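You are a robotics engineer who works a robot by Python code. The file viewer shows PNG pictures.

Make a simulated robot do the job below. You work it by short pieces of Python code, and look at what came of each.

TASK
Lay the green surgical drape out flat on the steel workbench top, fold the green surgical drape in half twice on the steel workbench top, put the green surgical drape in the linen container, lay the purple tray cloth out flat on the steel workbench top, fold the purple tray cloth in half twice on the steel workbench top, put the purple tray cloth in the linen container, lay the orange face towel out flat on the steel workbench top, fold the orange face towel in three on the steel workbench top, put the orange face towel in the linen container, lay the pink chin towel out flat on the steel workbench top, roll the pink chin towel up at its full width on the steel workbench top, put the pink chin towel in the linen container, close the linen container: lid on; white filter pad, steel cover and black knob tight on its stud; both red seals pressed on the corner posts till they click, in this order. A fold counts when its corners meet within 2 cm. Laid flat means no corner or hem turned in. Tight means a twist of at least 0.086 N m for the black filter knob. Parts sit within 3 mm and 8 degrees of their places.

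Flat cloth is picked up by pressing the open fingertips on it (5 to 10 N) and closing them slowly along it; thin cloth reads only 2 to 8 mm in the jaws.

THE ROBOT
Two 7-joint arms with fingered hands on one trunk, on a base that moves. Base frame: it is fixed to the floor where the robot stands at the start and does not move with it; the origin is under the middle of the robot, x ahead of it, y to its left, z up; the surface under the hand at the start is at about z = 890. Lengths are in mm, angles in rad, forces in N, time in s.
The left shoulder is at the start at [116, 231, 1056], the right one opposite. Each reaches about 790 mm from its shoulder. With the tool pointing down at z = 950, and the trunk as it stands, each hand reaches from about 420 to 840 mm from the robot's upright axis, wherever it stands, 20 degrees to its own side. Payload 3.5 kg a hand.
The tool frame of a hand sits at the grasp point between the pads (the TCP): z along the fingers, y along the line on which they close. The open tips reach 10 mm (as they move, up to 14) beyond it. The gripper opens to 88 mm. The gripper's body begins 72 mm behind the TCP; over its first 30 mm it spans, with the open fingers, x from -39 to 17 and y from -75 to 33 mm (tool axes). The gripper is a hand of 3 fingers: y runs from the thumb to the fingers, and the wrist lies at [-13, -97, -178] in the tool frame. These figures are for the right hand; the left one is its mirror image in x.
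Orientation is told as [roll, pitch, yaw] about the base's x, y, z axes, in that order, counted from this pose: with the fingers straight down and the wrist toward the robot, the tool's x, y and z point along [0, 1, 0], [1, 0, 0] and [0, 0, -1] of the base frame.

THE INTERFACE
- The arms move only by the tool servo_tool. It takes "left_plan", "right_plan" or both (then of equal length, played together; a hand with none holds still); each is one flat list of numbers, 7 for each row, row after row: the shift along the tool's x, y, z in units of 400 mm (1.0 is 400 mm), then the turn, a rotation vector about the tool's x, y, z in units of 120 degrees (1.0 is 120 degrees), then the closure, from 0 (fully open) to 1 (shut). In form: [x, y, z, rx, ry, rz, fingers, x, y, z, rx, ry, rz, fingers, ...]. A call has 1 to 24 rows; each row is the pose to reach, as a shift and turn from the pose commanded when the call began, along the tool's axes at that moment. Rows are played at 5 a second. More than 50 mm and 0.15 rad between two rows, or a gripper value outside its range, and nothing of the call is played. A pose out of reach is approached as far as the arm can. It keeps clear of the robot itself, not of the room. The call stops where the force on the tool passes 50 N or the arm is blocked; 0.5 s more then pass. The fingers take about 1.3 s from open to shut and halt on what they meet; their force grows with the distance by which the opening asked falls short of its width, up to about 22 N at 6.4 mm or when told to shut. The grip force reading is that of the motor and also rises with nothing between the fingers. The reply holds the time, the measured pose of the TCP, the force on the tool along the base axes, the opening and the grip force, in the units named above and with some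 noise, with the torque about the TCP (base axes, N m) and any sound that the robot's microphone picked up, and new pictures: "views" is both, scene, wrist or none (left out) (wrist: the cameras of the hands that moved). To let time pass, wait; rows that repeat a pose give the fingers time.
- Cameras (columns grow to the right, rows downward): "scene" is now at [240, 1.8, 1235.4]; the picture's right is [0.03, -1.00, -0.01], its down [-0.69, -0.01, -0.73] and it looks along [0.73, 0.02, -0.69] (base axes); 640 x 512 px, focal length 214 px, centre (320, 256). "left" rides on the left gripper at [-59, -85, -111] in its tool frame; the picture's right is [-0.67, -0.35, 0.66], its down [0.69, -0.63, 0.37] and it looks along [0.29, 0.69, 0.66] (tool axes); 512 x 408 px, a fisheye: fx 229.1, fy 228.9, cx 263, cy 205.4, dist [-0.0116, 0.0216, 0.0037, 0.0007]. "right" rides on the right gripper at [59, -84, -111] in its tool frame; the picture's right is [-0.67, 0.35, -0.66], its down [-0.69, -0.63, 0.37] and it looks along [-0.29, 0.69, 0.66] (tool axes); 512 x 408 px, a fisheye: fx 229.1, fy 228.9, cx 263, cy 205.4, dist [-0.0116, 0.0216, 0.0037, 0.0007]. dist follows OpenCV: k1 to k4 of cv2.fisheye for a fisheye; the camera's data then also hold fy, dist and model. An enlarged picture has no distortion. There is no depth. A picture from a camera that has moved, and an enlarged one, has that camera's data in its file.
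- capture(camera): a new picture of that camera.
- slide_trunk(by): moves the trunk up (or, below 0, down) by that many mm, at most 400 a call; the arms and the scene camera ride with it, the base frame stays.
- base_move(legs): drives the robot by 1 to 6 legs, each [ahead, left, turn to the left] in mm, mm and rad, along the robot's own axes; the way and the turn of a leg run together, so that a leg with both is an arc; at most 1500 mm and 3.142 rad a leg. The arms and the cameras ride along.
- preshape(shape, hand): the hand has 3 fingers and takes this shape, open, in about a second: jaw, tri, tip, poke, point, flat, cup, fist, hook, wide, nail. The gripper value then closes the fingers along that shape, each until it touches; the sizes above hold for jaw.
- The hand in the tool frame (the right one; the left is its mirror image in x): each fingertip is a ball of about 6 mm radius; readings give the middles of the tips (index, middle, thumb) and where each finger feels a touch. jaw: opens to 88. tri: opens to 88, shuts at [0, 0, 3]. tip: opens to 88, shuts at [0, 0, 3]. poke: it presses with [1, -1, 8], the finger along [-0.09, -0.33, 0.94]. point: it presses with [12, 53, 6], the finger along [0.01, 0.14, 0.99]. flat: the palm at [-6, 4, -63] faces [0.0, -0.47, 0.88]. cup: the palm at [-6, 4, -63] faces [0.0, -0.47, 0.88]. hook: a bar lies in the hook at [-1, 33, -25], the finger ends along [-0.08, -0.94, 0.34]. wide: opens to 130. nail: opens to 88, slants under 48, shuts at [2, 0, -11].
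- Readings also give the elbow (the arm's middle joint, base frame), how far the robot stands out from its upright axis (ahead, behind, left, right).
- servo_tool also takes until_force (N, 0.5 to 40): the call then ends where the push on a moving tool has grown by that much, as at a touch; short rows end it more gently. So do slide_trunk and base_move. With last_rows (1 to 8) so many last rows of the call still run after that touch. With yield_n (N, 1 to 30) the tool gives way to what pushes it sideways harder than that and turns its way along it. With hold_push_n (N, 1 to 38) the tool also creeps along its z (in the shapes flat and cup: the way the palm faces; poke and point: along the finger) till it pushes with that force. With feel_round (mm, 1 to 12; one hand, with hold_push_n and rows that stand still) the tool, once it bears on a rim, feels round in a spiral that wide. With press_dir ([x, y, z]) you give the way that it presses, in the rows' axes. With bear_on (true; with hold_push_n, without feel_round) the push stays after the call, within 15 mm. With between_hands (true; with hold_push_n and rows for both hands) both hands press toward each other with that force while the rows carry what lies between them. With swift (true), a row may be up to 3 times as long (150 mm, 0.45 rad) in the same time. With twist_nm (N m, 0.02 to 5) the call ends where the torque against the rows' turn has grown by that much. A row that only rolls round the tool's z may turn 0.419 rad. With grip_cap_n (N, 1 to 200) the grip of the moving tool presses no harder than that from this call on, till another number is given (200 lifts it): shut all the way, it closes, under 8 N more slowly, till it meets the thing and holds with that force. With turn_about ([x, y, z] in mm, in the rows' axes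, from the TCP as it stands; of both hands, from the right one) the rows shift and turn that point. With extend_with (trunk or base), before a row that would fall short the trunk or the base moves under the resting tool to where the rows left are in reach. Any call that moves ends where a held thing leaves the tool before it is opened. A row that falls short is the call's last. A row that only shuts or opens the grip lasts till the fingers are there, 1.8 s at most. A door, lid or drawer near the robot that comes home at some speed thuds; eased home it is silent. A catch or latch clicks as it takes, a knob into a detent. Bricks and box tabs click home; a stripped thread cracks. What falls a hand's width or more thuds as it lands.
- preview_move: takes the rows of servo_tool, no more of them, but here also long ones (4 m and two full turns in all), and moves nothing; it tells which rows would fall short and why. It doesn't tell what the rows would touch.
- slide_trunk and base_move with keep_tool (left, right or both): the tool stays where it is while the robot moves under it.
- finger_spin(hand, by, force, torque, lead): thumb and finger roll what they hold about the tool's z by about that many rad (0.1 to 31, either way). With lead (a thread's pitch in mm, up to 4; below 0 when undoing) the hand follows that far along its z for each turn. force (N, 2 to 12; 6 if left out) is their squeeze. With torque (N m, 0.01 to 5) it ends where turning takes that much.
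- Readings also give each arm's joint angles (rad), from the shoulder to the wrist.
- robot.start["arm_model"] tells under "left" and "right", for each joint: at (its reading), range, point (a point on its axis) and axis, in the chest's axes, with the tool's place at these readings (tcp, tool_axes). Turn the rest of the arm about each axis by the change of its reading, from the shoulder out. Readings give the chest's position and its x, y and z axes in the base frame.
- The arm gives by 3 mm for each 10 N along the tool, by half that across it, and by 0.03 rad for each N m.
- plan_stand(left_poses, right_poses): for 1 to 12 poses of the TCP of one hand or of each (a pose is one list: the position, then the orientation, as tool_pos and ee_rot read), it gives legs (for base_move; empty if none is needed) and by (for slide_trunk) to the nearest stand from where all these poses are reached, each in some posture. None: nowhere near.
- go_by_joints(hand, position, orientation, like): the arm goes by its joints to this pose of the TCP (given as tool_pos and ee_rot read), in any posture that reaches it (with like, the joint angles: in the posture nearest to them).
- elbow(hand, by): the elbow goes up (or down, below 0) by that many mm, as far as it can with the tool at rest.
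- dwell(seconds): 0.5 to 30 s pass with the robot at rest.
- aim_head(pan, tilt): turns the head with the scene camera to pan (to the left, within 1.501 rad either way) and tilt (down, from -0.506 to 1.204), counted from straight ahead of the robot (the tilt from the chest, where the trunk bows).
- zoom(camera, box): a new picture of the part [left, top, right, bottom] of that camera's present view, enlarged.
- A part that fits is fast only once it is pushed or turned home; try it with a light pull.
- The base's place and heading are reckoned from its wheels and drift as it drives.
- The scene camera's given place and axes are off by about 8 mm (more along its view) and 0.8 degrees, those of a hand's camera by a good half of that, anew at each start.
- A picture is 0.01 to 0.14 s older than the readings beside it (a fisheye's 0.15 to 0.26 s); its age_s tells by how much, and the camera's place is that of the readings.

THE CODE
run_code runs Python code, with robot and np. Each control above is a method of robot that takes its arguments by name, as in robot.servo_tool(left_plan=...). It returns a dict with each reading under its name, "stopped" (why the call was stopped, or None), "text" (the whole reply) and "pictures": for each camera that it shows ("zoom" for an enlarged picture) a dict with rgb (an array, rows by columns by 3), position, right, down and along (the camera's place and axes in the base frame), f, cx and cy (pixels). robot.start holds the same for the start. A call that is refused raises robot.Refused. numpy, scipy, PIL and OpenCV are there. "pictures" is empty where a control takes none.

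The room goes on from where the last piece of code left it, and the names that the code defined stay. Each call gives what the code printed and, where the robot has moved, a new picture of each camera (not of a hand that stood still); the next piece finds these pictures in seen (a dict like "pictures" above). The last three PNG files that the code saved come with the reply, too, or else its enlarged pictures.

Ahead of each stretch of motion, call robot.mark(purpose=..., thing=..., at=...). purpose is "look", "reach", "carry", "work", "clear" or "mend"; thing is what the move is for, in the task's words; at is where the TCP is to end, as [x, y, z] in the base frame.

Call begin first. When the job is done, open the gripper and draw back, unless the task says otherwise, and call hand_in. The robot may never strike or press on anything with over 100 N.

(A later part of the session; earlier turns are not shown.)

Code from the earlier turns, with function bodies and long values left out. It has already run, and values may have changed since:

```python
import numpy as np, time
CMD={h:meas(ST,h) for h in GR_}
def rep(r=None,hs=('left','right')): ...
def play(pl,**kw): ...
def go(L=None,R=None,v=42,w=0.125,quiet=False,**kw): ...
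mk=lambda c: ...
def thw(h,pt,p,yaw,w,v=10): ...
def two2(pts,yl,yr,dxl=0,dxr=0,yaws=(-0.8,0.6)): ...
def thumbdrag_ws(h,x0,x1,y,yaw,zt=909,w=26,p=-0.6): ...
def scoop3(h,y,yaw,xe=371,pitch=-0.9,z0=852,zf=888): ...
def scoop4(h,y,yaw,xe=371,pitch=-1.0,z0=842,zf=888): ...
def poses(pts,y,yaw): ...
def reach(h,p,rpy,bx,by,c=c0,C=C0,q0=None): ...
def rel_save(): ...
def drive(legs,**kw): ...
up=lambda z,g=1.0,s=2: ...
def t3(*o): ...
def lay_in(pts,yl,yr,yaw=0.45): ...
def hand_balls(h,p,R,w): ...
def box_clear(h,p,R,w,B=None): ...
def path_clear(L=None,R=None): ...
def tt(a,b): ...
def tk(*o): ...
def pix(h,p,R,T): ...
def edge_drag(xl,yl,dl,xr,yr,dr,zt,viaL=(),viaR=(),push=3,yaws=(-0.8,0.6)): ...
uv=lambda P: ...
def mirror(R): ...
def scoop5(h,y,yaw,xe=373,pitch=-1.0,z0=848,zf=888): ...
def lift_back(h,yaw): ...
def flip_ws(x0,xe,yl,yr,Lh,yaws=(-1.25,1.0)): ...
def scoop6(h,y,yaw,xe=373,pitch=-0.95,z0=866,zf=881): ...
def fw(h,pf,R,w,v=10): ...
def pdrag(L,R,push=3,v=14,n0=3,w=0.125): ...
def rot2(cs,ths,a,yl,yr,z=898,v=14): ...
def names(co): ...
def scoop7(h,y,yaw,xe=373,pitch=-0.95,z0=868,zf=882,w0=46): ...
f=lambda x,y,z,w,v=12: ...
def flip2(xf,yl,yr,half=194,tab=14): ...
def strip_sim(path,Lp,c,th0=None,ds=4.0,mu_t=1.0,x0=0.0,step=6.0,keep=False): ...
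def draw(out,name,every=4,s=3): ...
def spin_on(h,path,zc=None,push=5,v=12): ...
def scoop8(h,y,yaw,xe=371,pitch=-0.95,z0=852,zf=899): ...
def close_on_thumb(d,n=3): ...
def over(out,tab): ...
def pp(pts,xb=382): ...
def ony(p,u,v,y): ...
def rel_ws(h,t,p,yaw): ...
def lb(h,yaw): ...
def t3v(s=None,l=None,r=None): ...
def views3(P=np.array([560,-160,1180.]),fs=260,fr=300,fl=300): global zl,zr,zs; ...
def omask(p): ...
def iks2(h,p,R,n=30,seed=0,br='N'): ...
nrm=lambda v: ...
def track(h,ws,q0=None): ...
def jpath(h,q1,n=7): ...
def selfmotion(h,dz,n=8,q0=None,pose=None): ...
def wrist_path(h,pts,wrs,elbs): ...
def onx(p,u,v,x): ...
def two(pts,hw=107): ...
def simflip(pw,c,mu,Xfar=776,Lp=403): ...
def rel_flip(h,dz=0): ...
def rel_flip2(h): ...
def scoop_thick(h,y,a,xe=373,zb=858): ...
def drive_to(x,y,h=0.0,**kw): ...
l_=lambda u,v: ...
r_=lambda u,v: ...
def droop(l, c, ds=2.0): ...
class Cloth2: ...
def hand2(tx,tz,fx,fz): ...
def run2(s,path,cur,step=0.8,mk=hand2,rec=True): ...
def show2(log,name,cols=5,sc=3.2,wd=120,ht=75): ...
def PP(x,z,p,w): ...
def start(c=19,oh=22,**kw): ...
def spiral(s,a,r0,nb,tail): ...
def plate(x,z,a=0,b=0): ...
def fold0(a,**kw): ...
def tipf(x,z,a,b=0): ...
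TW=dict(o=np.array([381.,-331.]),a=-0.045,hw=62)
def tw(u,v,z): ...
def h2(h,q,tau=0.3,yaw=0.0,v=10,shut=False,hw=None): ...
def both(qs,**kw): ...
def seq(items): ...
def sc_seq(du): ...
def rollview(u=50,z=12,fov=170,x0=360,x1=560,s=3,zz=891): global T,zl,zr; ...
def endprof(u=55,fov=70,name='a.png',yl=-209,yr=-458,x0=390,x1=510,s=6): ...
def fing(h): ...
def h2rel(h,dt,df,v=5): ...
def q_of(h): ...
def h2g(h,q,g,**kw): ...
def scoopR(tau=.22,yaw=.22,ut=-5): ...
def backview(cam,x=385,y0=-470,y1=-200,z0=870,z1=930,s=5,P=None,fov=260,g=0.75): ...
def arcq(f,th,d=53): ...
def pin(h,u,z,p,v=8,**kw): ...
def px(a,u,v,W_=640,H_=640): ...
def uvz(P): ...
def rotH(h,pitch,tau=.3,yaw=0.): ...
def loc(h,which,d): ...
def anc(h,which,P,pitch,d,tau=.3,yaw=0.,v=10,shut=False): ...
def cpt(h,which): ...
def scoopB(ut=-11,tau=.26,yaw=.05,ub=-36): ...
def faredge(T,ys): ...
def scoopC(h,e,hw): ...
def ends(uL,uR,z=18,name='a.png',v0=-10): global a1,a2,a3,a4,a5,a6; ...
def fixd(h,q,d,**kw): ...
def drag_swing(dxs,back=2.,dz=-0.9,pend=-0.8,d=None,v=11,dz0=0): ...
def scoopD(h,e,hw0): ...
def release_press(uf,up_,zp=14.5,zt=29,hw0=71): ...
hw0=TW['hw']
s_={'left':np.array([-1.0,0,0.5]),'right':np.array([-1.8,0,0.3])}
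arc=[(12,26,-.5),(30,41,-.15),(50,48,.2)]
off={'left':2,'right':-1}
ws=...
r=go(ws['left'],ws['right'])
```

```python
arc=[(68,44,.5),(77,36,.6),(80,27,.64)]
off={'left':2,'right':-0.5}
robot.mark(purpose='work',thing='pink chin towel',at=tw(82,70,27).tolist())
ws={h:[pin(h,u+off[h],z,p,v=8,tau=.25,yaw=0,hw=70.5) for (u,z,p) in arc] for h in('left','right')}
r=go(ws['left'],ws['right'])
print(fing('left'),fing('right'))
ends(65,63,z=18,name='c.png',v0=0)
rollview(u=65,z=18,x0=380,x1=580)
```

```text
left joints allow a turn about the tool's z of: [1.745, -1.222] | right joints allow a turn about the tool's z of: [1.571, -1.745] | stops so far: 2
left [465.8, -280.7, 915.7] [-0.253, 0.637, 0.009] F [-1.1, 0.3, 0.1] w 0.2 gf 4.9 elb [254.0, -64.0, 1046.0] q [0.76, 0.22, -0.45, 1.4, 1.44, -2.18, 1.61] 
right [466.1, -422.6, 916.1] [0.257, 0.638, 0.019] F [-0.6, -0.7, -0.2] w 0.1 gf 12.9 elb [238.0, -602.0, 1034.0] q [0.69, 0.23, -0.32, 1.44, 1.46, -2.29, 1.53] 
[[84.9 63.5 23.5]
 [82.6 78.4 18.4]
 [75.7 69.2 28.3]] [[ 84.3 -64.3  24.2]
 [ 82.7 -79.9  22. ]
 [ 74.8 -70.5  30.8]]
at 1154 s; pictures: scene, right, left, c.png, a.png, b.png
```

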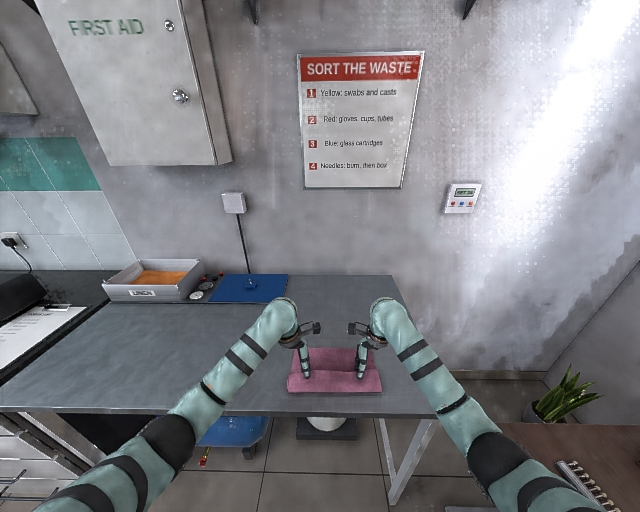

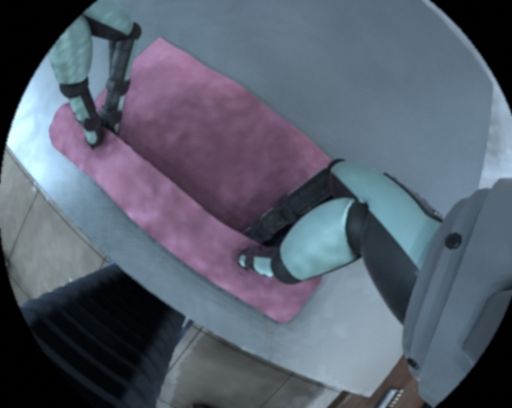

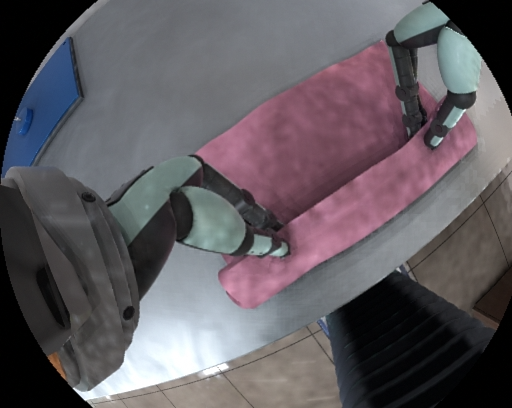

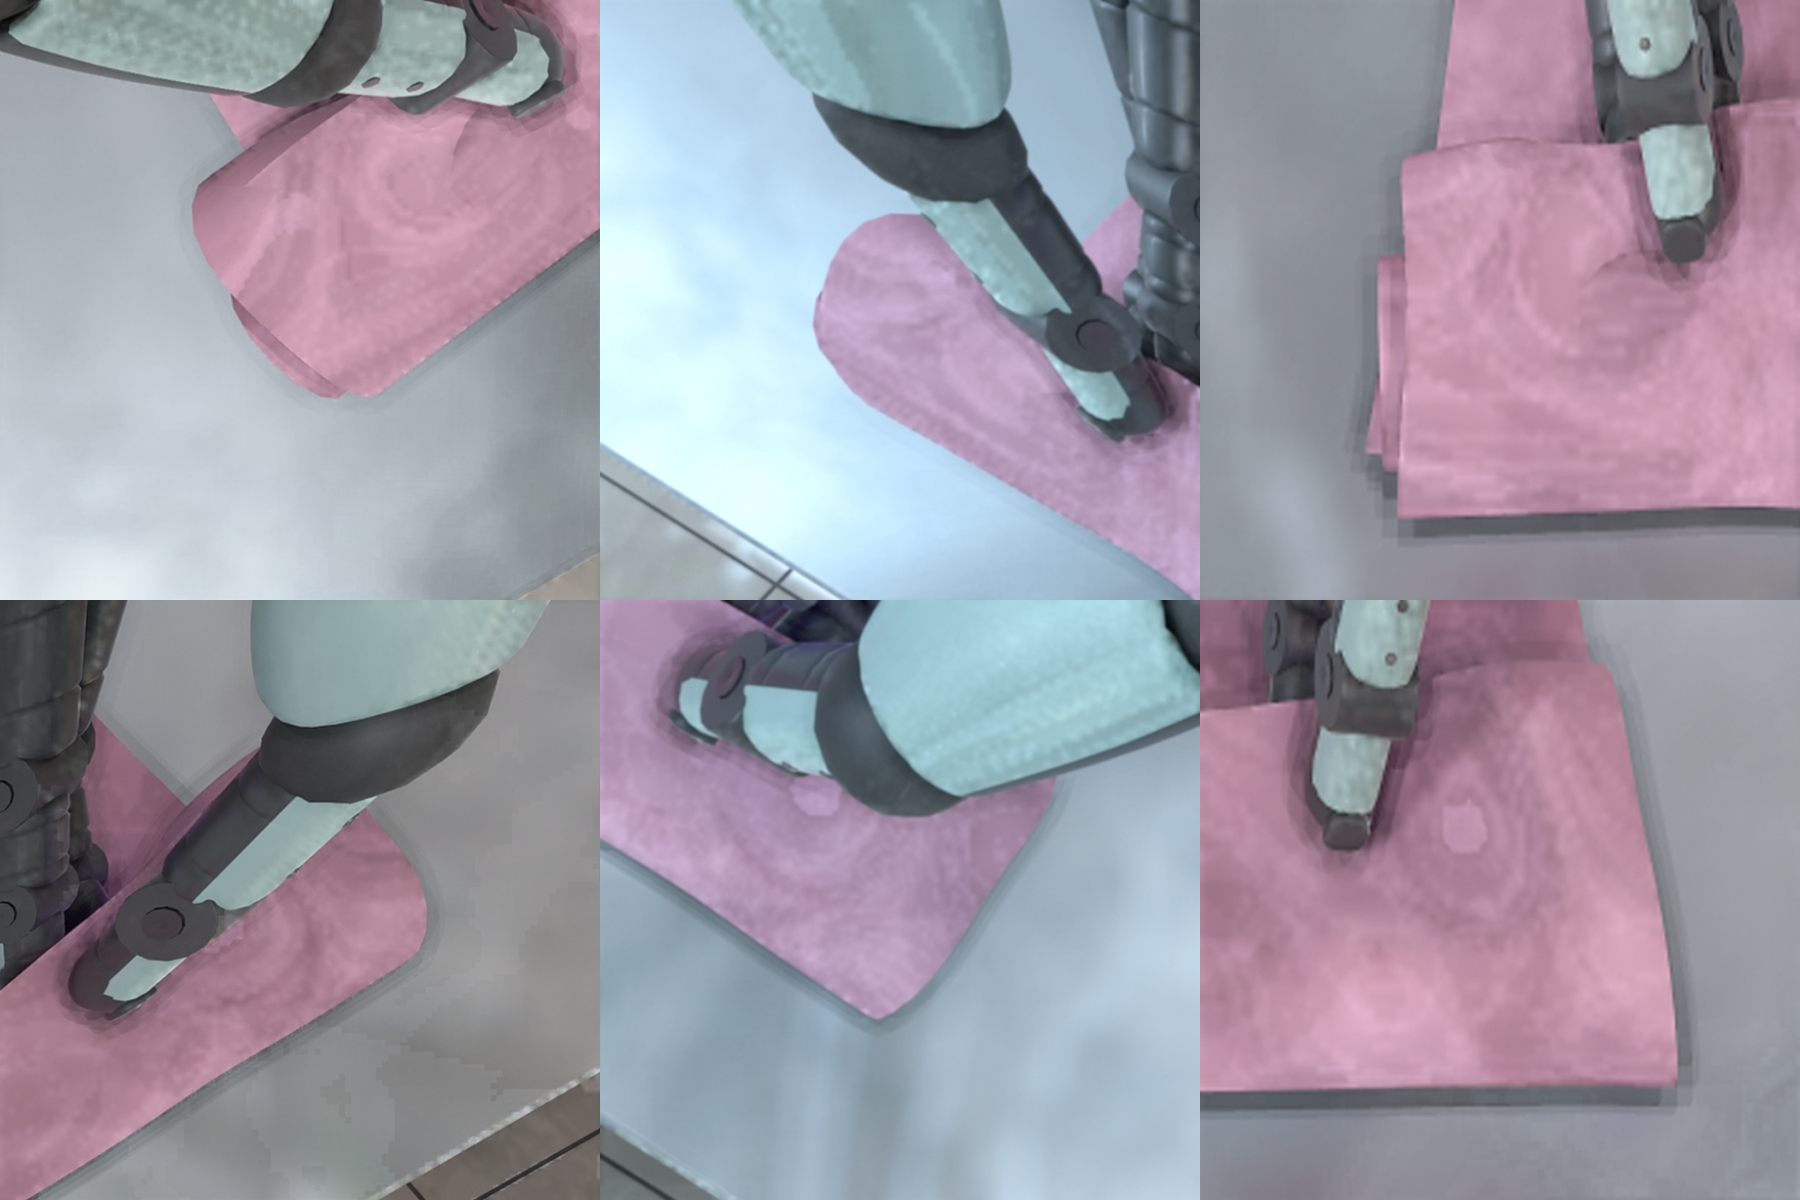

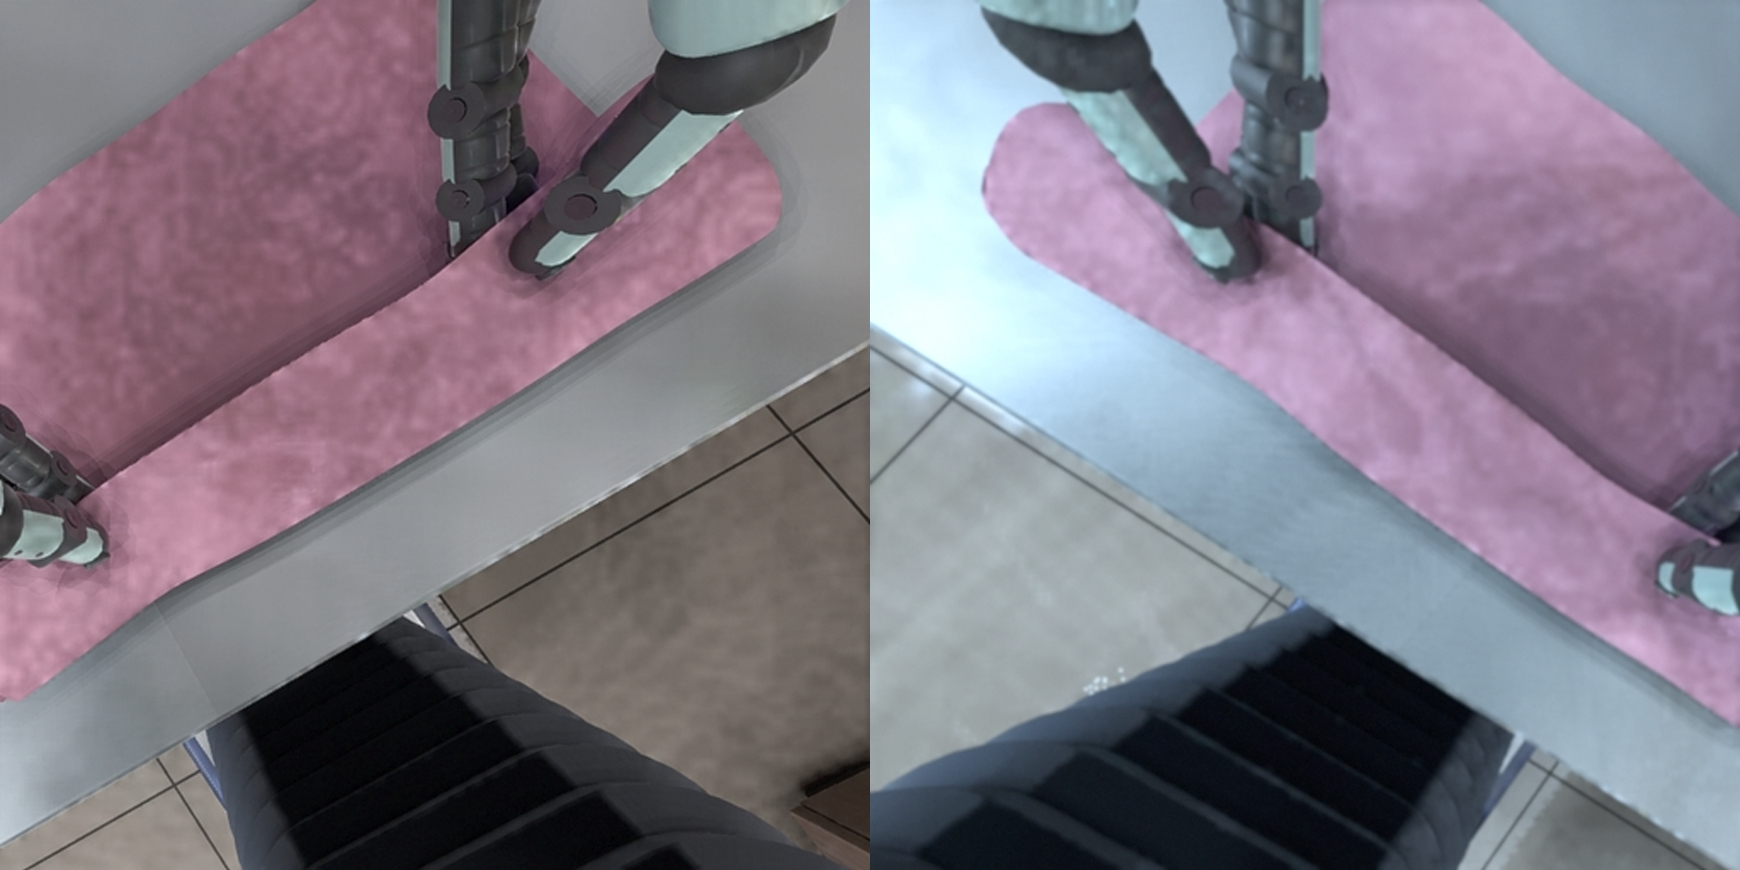

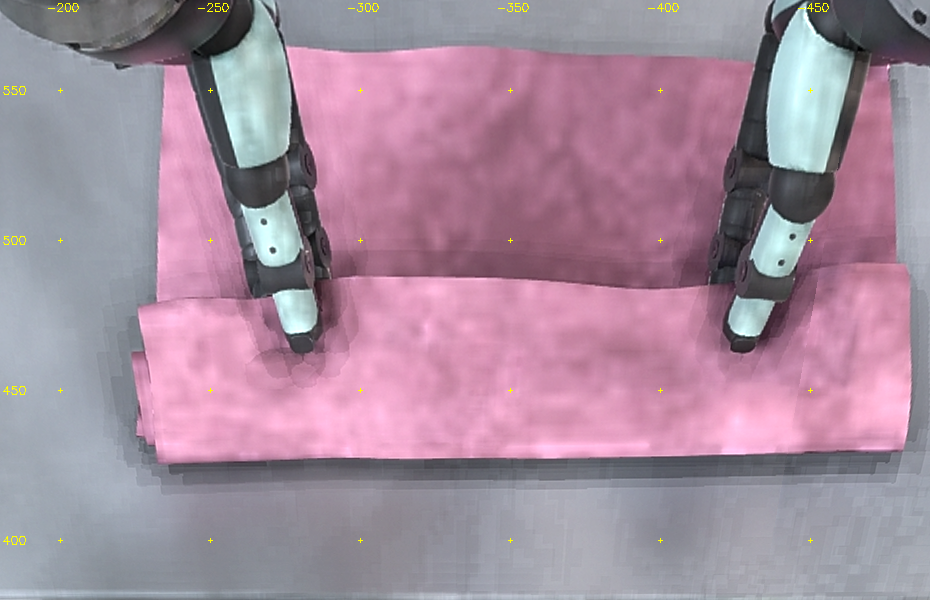

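```python
TW['hw']=73.0
o=release_press(80.5,79,zp=15.0,hw0=70.5)
robot.mark(purpose='reach',thing='pink chin towel',at=o['left'][-1]['p'].tolist())
r=go(o['left'][:3],o['right'][:3])
print(fing('left'),fing('right'))
ends(70,70,z=15,name='c.png',v0=0)
rollview(u=70,z=15,x0=380,x1=580)
```

```text
left joints allow a turn about the tool's z of: [2.618, -0.873] | right joints allow a turn about the tool's z of: [1.047, -2.793] | stops so far: 2
left [476.2, -280.5, 928.3] [-0.26, 0.16, 0.012] F [-0.3, -0.9, 1.0] w 29.8 gf 0.2 elb [210.0, -34.0, 1014.0] q [0.58, 0.29, -0.54, 1.76, 0.93, -1.82, 1.48] 
right [478.2, -420.9, 930.0] [0.265, 0.159, 0.013] F [0.1, 0.2, -0.7] w 27.9 gf 0.2 elb [186.0, -628.0, 1000.0] q [0.49, 0.29, -0.38, 1.81, 0.96, -1.85, 1.3] 
[[117.5  65.   34. ]
 [116.8  78.8  30.6]
 [ 74.4  70.3  40.8]] [[117.  -63.9  36.3]
 [117.2 -77.5  32.1]
 [ 73.9 -68.4  42.1]]
at 1156 s; pictures: scene, right, left, c.png, a.png, b.png
```

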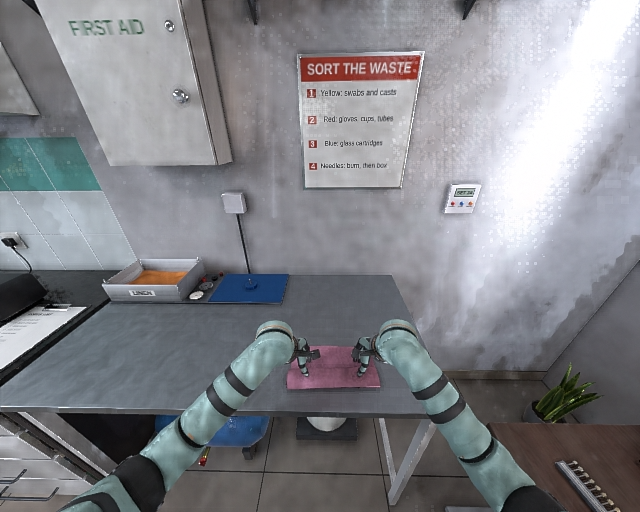

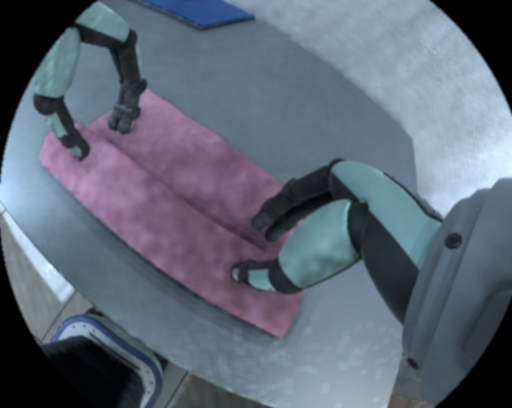

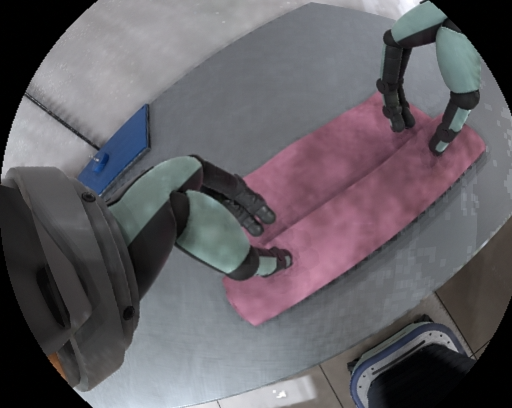

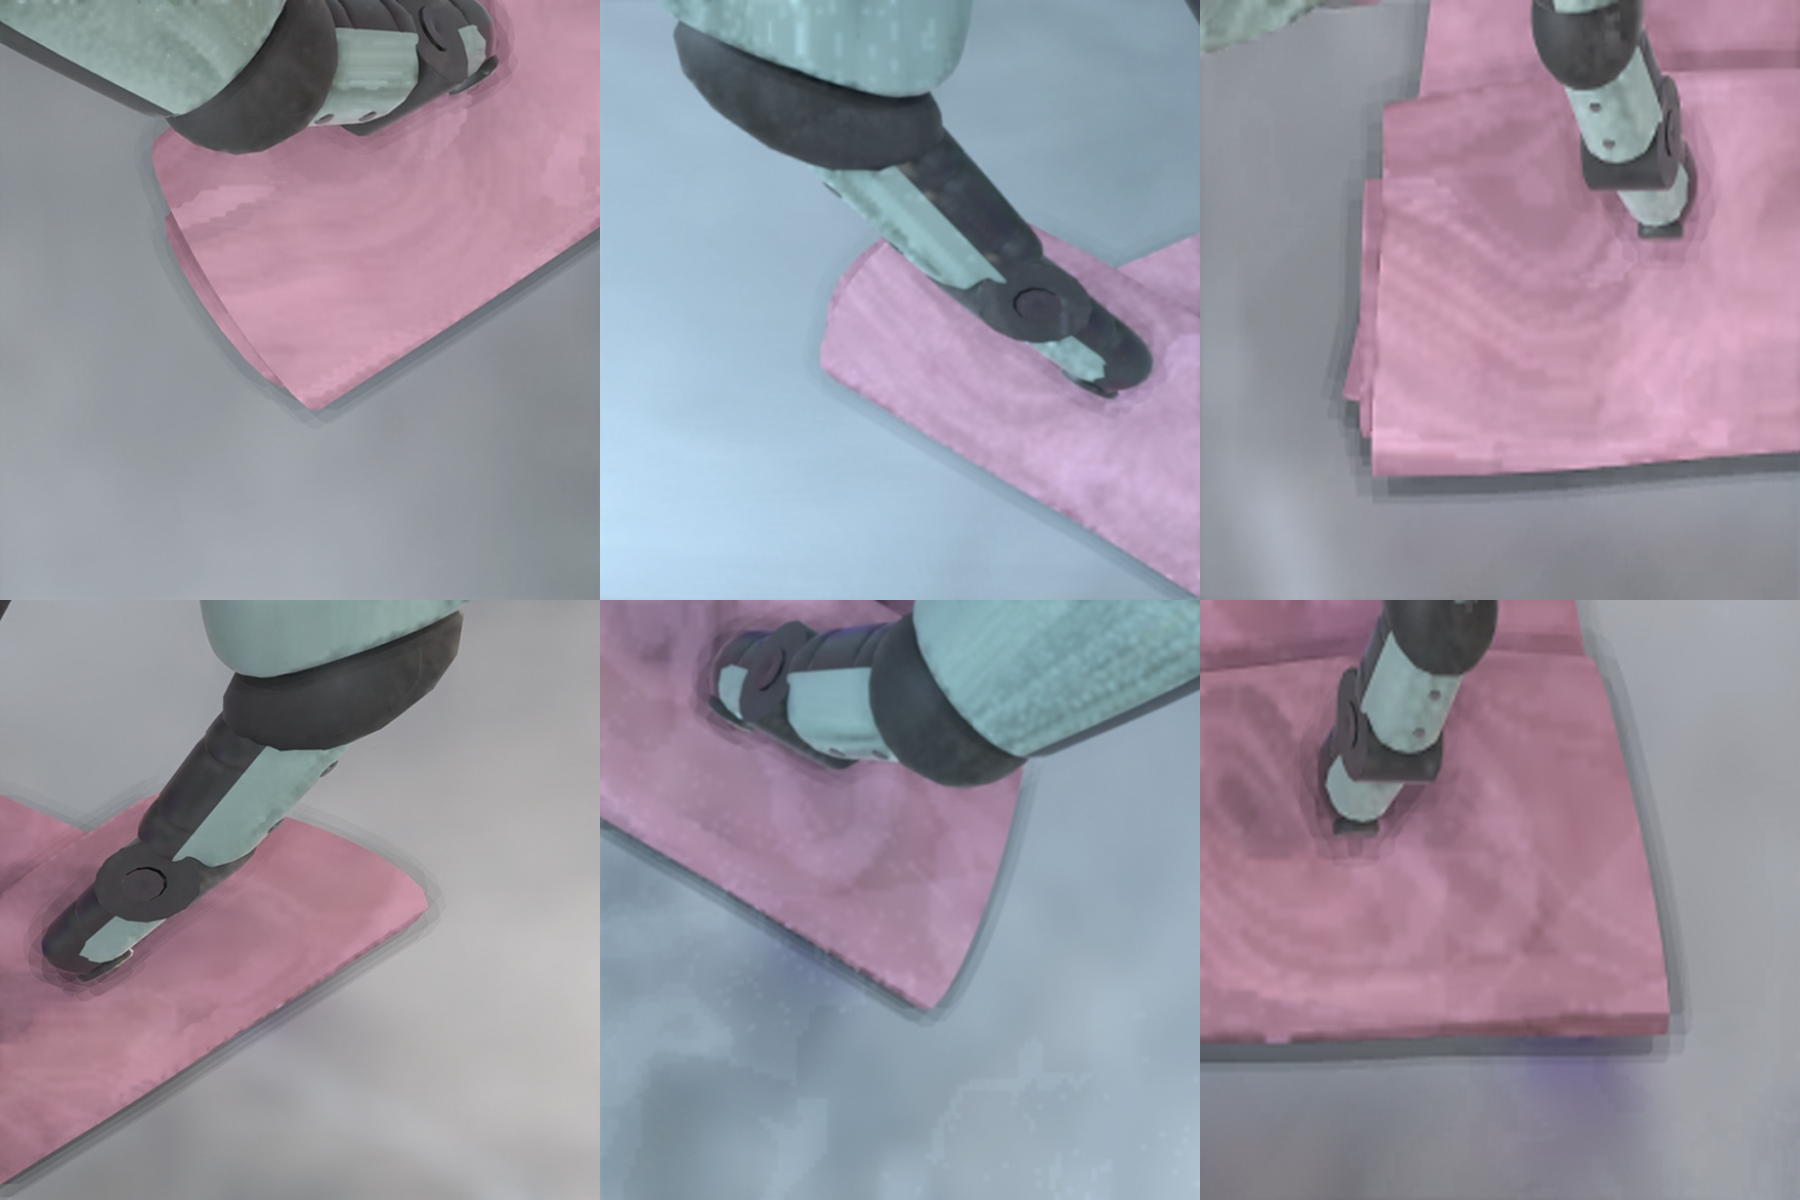

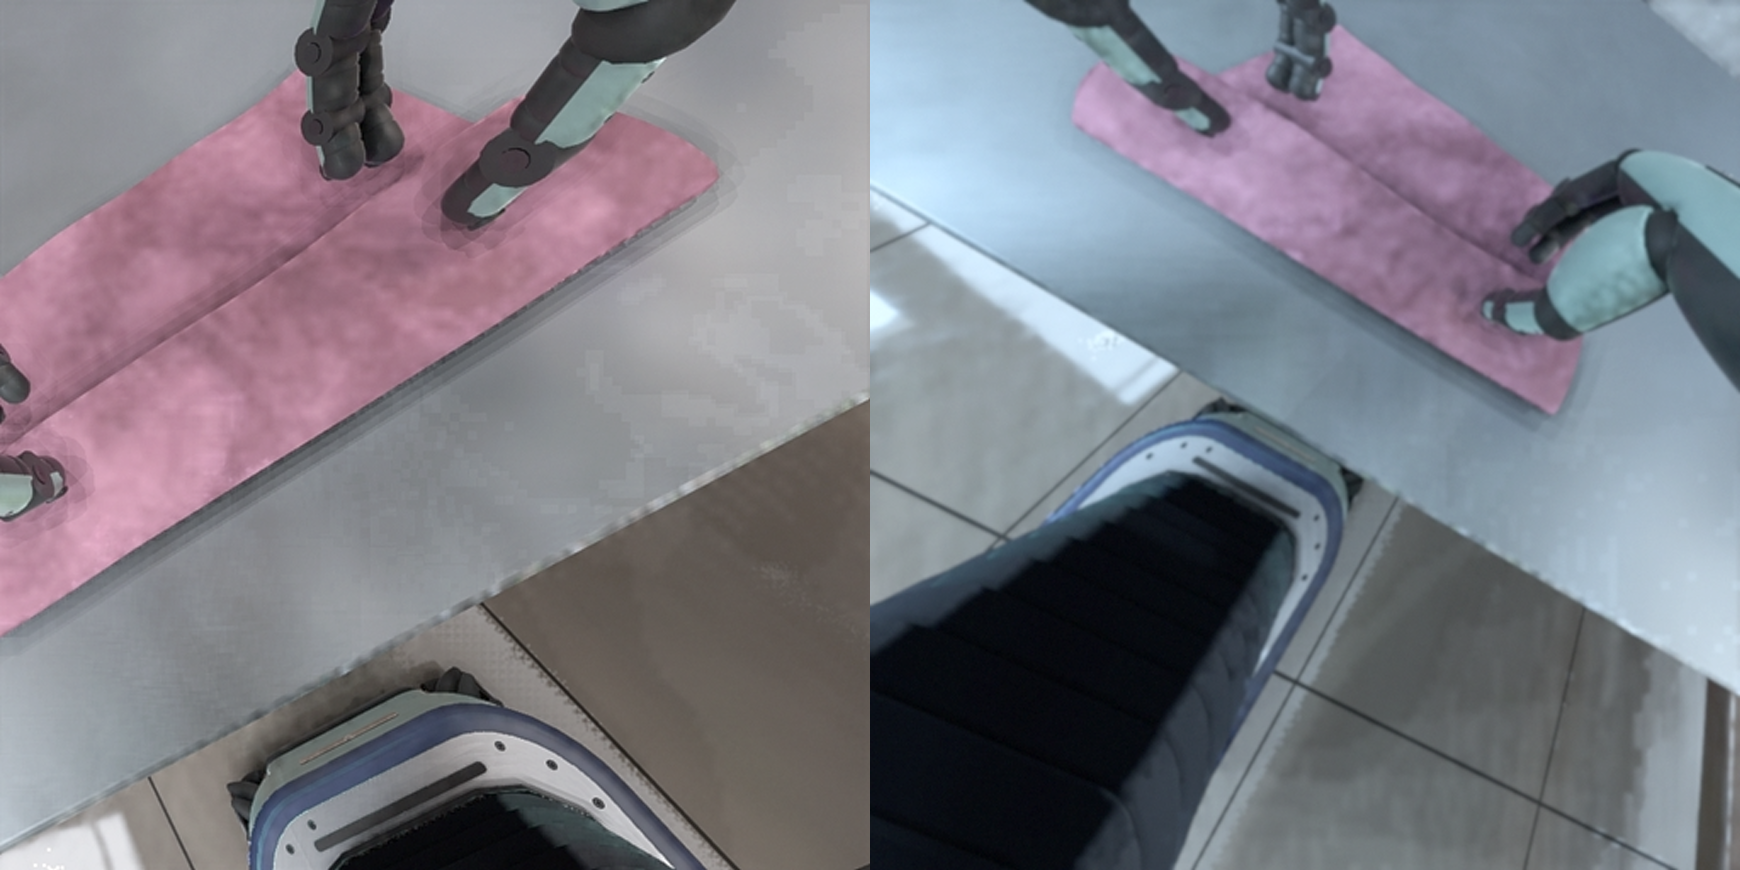

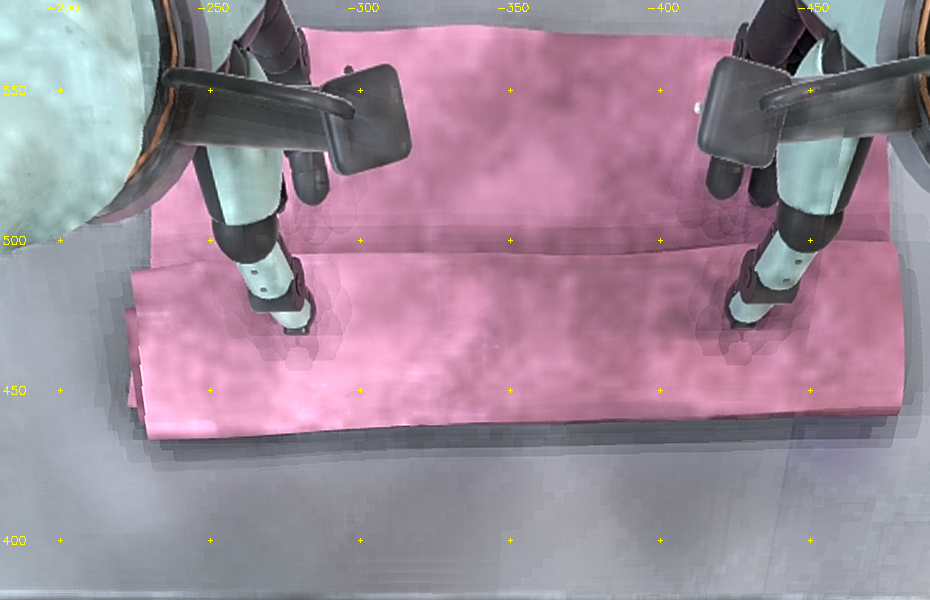

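```python
oL=release_press(80.5,85,zp=15.0,hw0=70.5)['left'];oR=release_press(80.5,88,zp=15.0,hw0=70.5)['right']
robot.mark(purpose='reach',thing='pink chin towel',at=oL[-1]['p'].tolist())
r=go(oL[3:],oR[3:])
print(fing('left'),fing('right'))
ends(75,78,z=12,name='c.png',v0=0)
rollview(u=75,z=12,x0=380,x1=580)
```

```text
left joints allow a turn about the tool's z of: [5.061, -0.698] | right joints allow a turn about the tool's z of: [0.698, -5.061] | stops so far: 2
left [438.0, -280.6, 908.3] [-0.259, 0.041, 0.013] F [1.2, 0.4, 2.5] w 43.0 gf 0.0 elb [168.0, -19.0, 994.0] q [0.43, 0.33, -0.64, 1.93, 0.71, -1.7, 1.49] 
right [443.0, -421.7, 907.1] [0.264, 0.041, 0.01] F [1.0, -0.5, 2.7] w 42.9 gf 0.1 elb [138.0, -646.0, 981.0] q [0.32, 0.32, -0.46, 1.96, 0.76, -1.67, 1.26] 
[[85.7 65.7 16.2]
 [85.5 78.5 13.2]
 [28.9 71.3 18.3]] [[ 89.2 -64.9  15.8]
 [ 88.4 -78.   12.2]
 [ 33.1 -69.5  16.2]]
at 1158 s; pictures: scene, right, left, c.png, a.png, b.png
```

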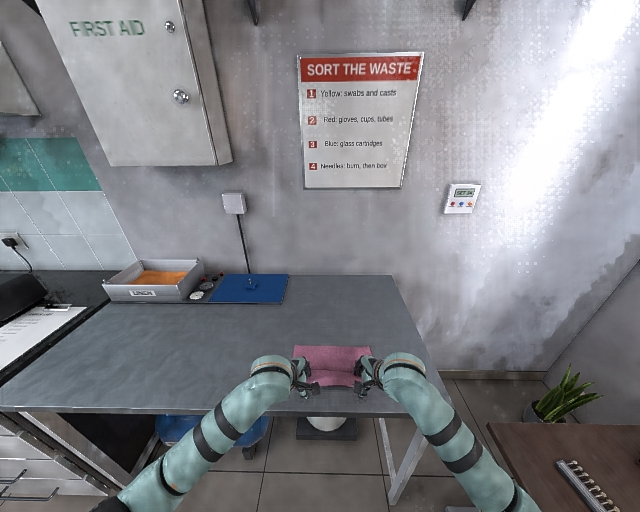

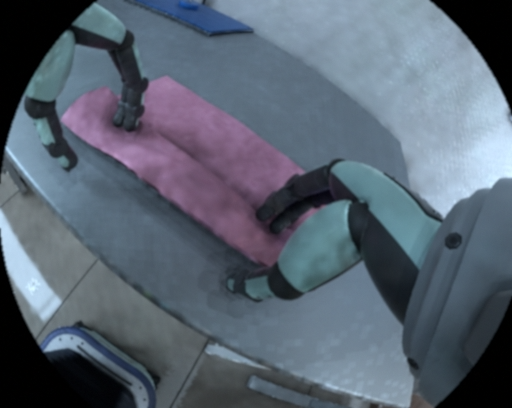

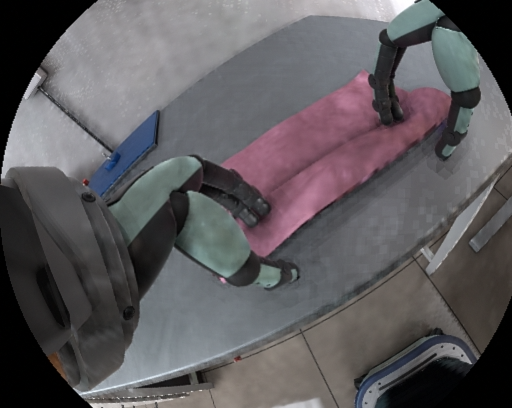

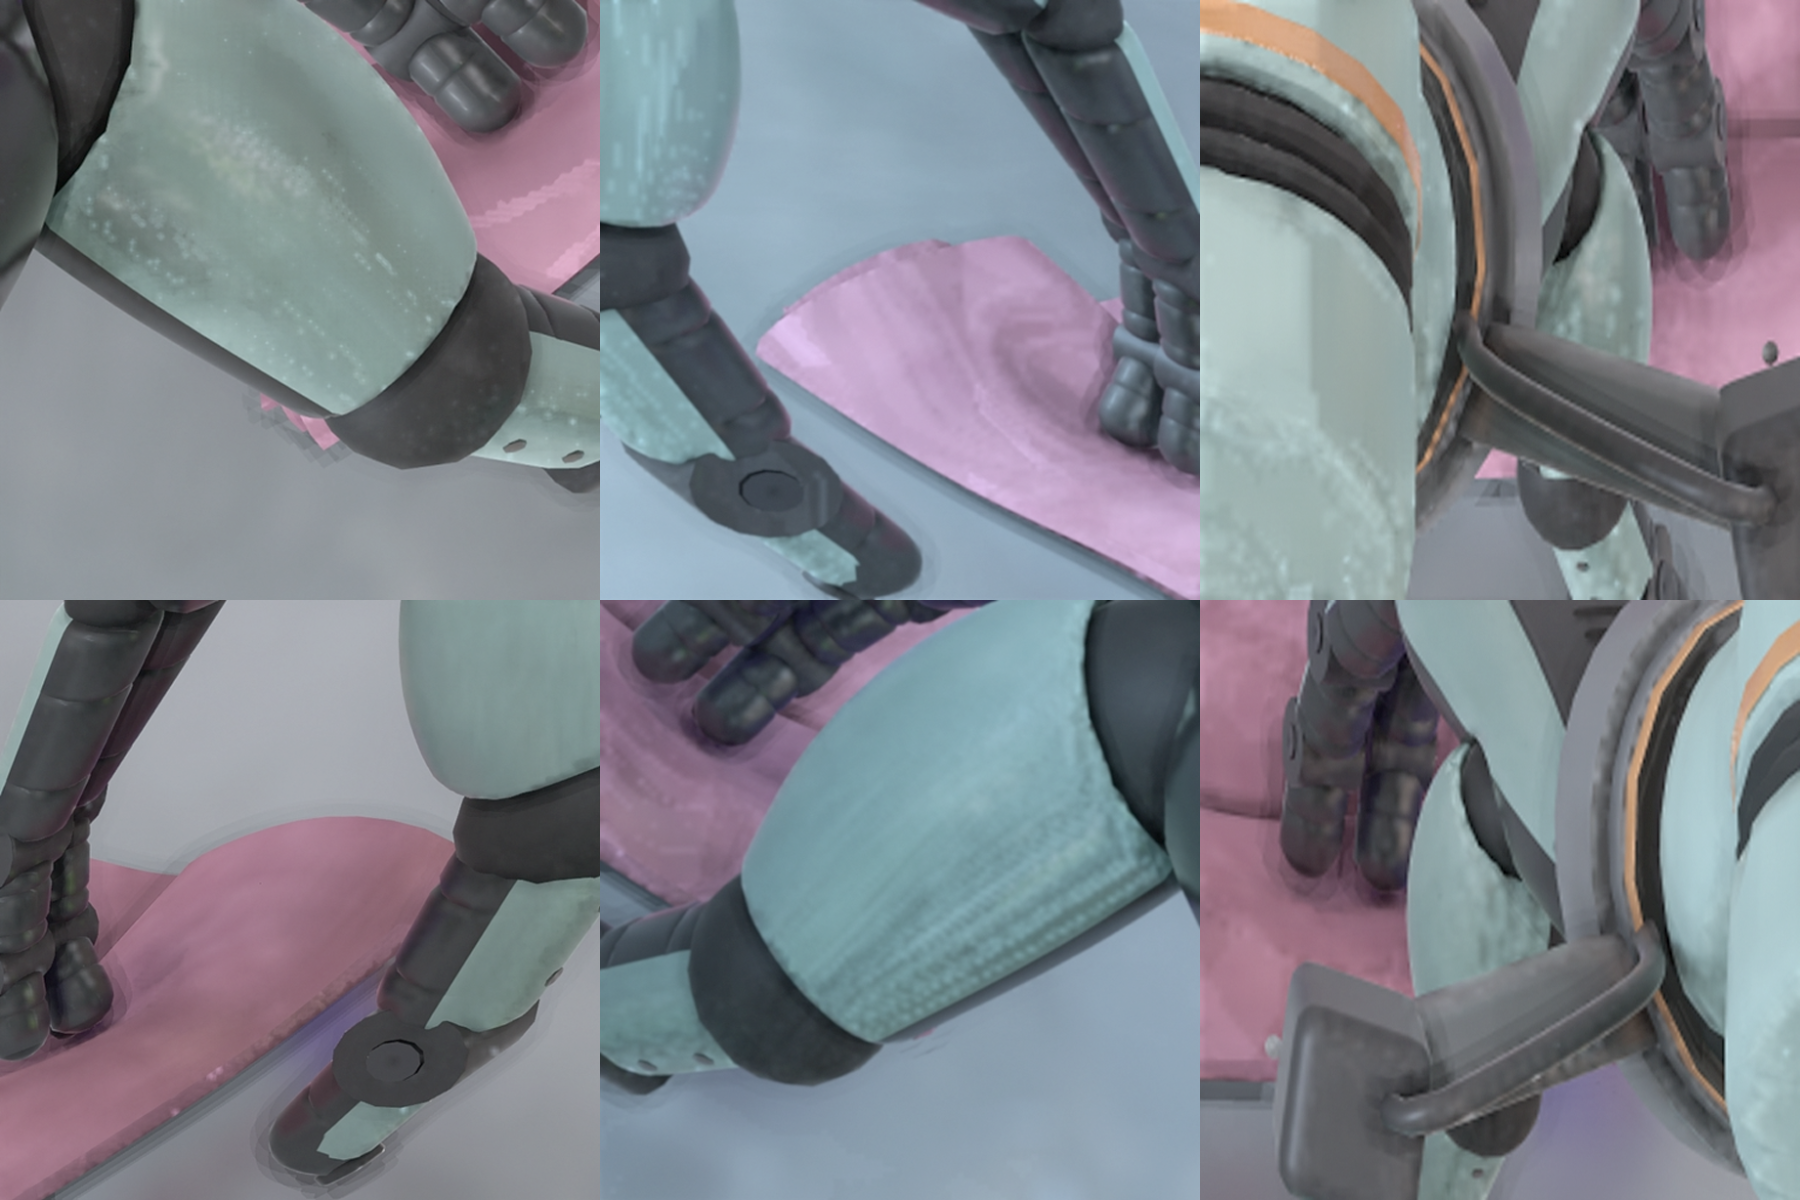

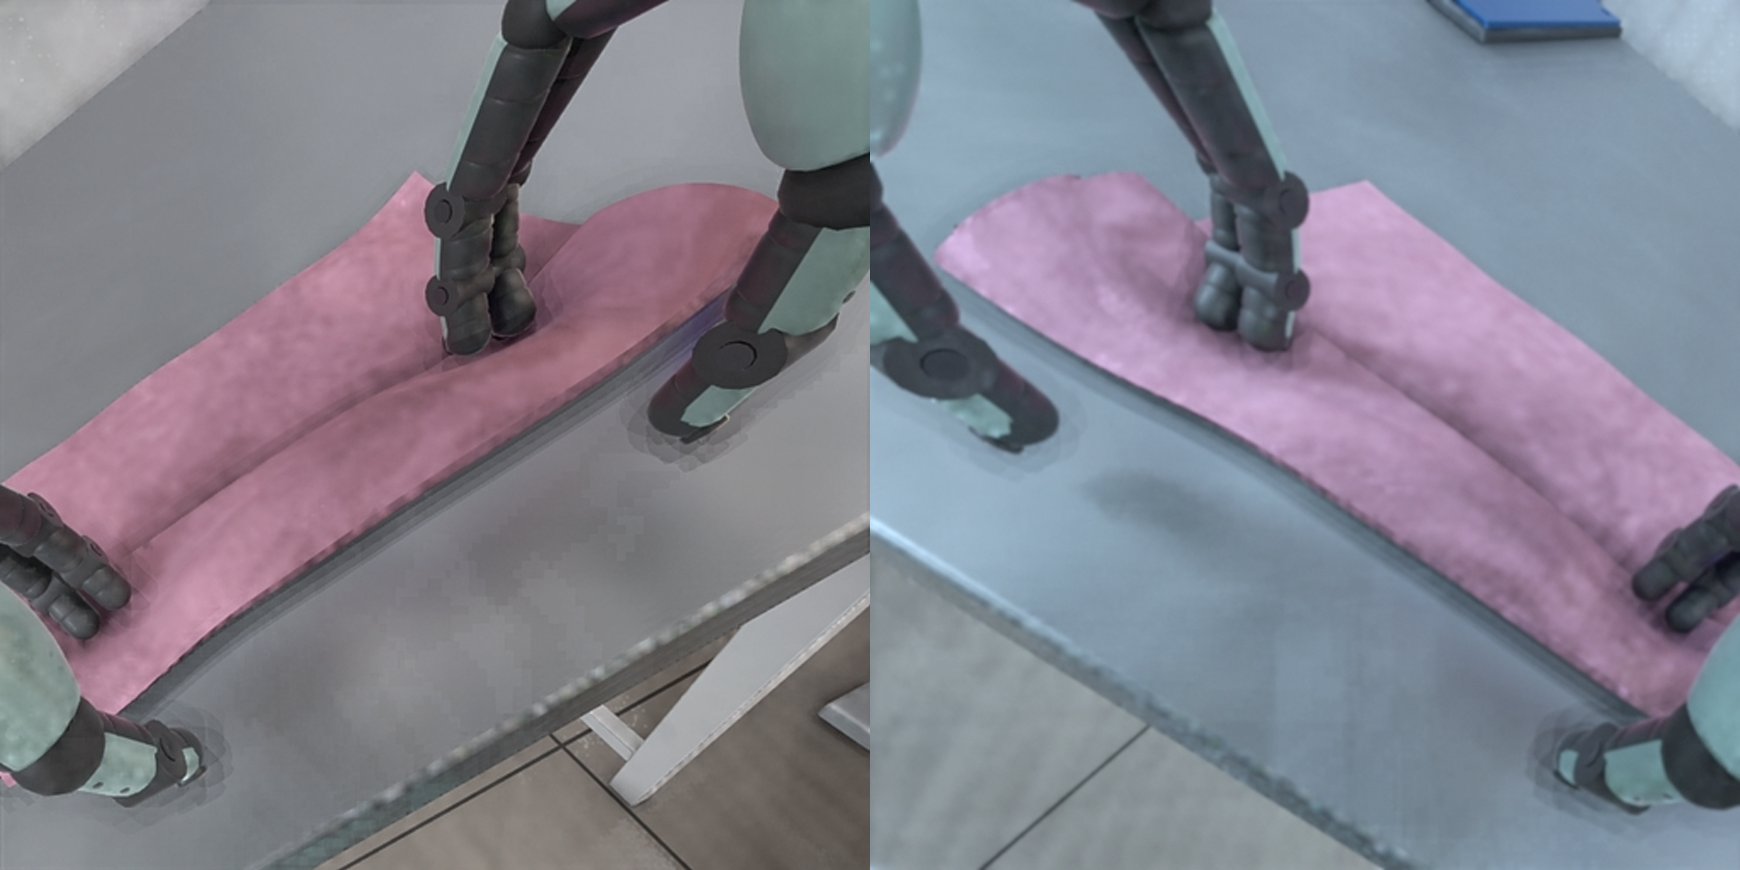

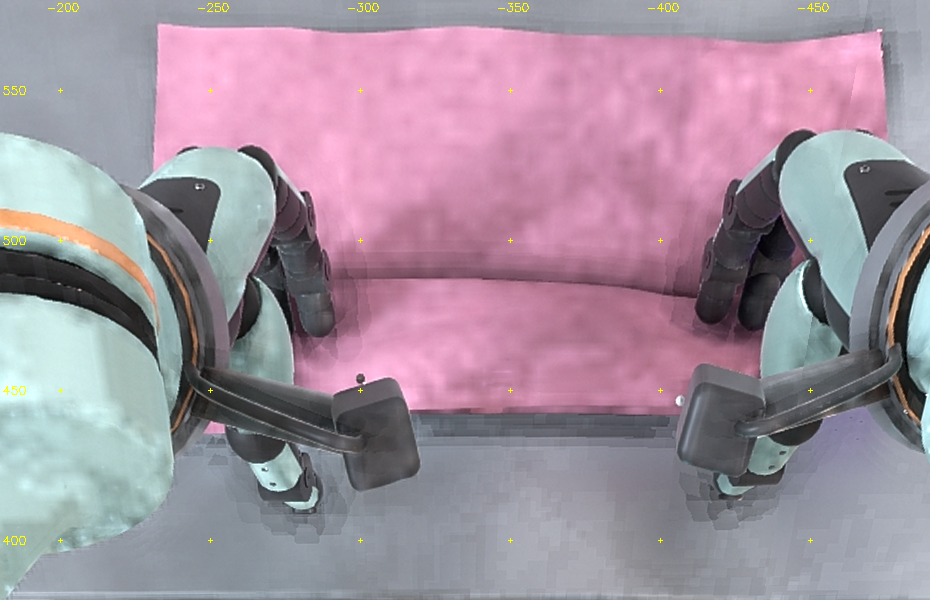

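```python
ws=drag_swing((71,73),d=57,dz0=0,pend=-0.76)
robot.mark(purpose='work',thing='pink chin towel',at=ws['left'][-1]['p'].tolist())
r=go(ws['left'],ws['right'])
print(fing('left'),fing('right'))
ends(8,8,z=10,name='c.png',v0=0)
rollview(u=10,z=10,x0=340,x1=540)
```

```text
left joints allow a turn about the tool's z of: [2.967, -0.873] | right joints allow a turn about the tool's z of: [0.524, -2.793] | stops so far: 2
left [368.4, -280.8, 885.7] [-0.261, -0.758, -0.041] F [0.2, 1.0, 3.8] w 44.1 gf 0.0 elb [55.0, 39.0, 982.0] q [0.09, 0.52, -1.06, 1.98, -0.85, -1.03, 1.96] 
right [370.8, -421.7, 885.0] [0.272, -0.758, 0.061] F [-0.3, 0.7, 3.5] w 44.7 gf 0.0 elb [-47.0, -653.0, 971.0] q [-0.26, 0.35, -0.61, 2.01, -0.93, -0.42, 1.48] 
[[  9.6  65.   14.6]
 [ 13.5  77.8  12.1]
 [-31.3  72.9 -24.7]] [[ 10.8 -62.2  14.1]
 [ 14.2 -75.5  11.7]
 [-29.2 -69.7 -25.5]]
at 1161 s; pictures: scene, right, left, c.png, a.png, b.png
```

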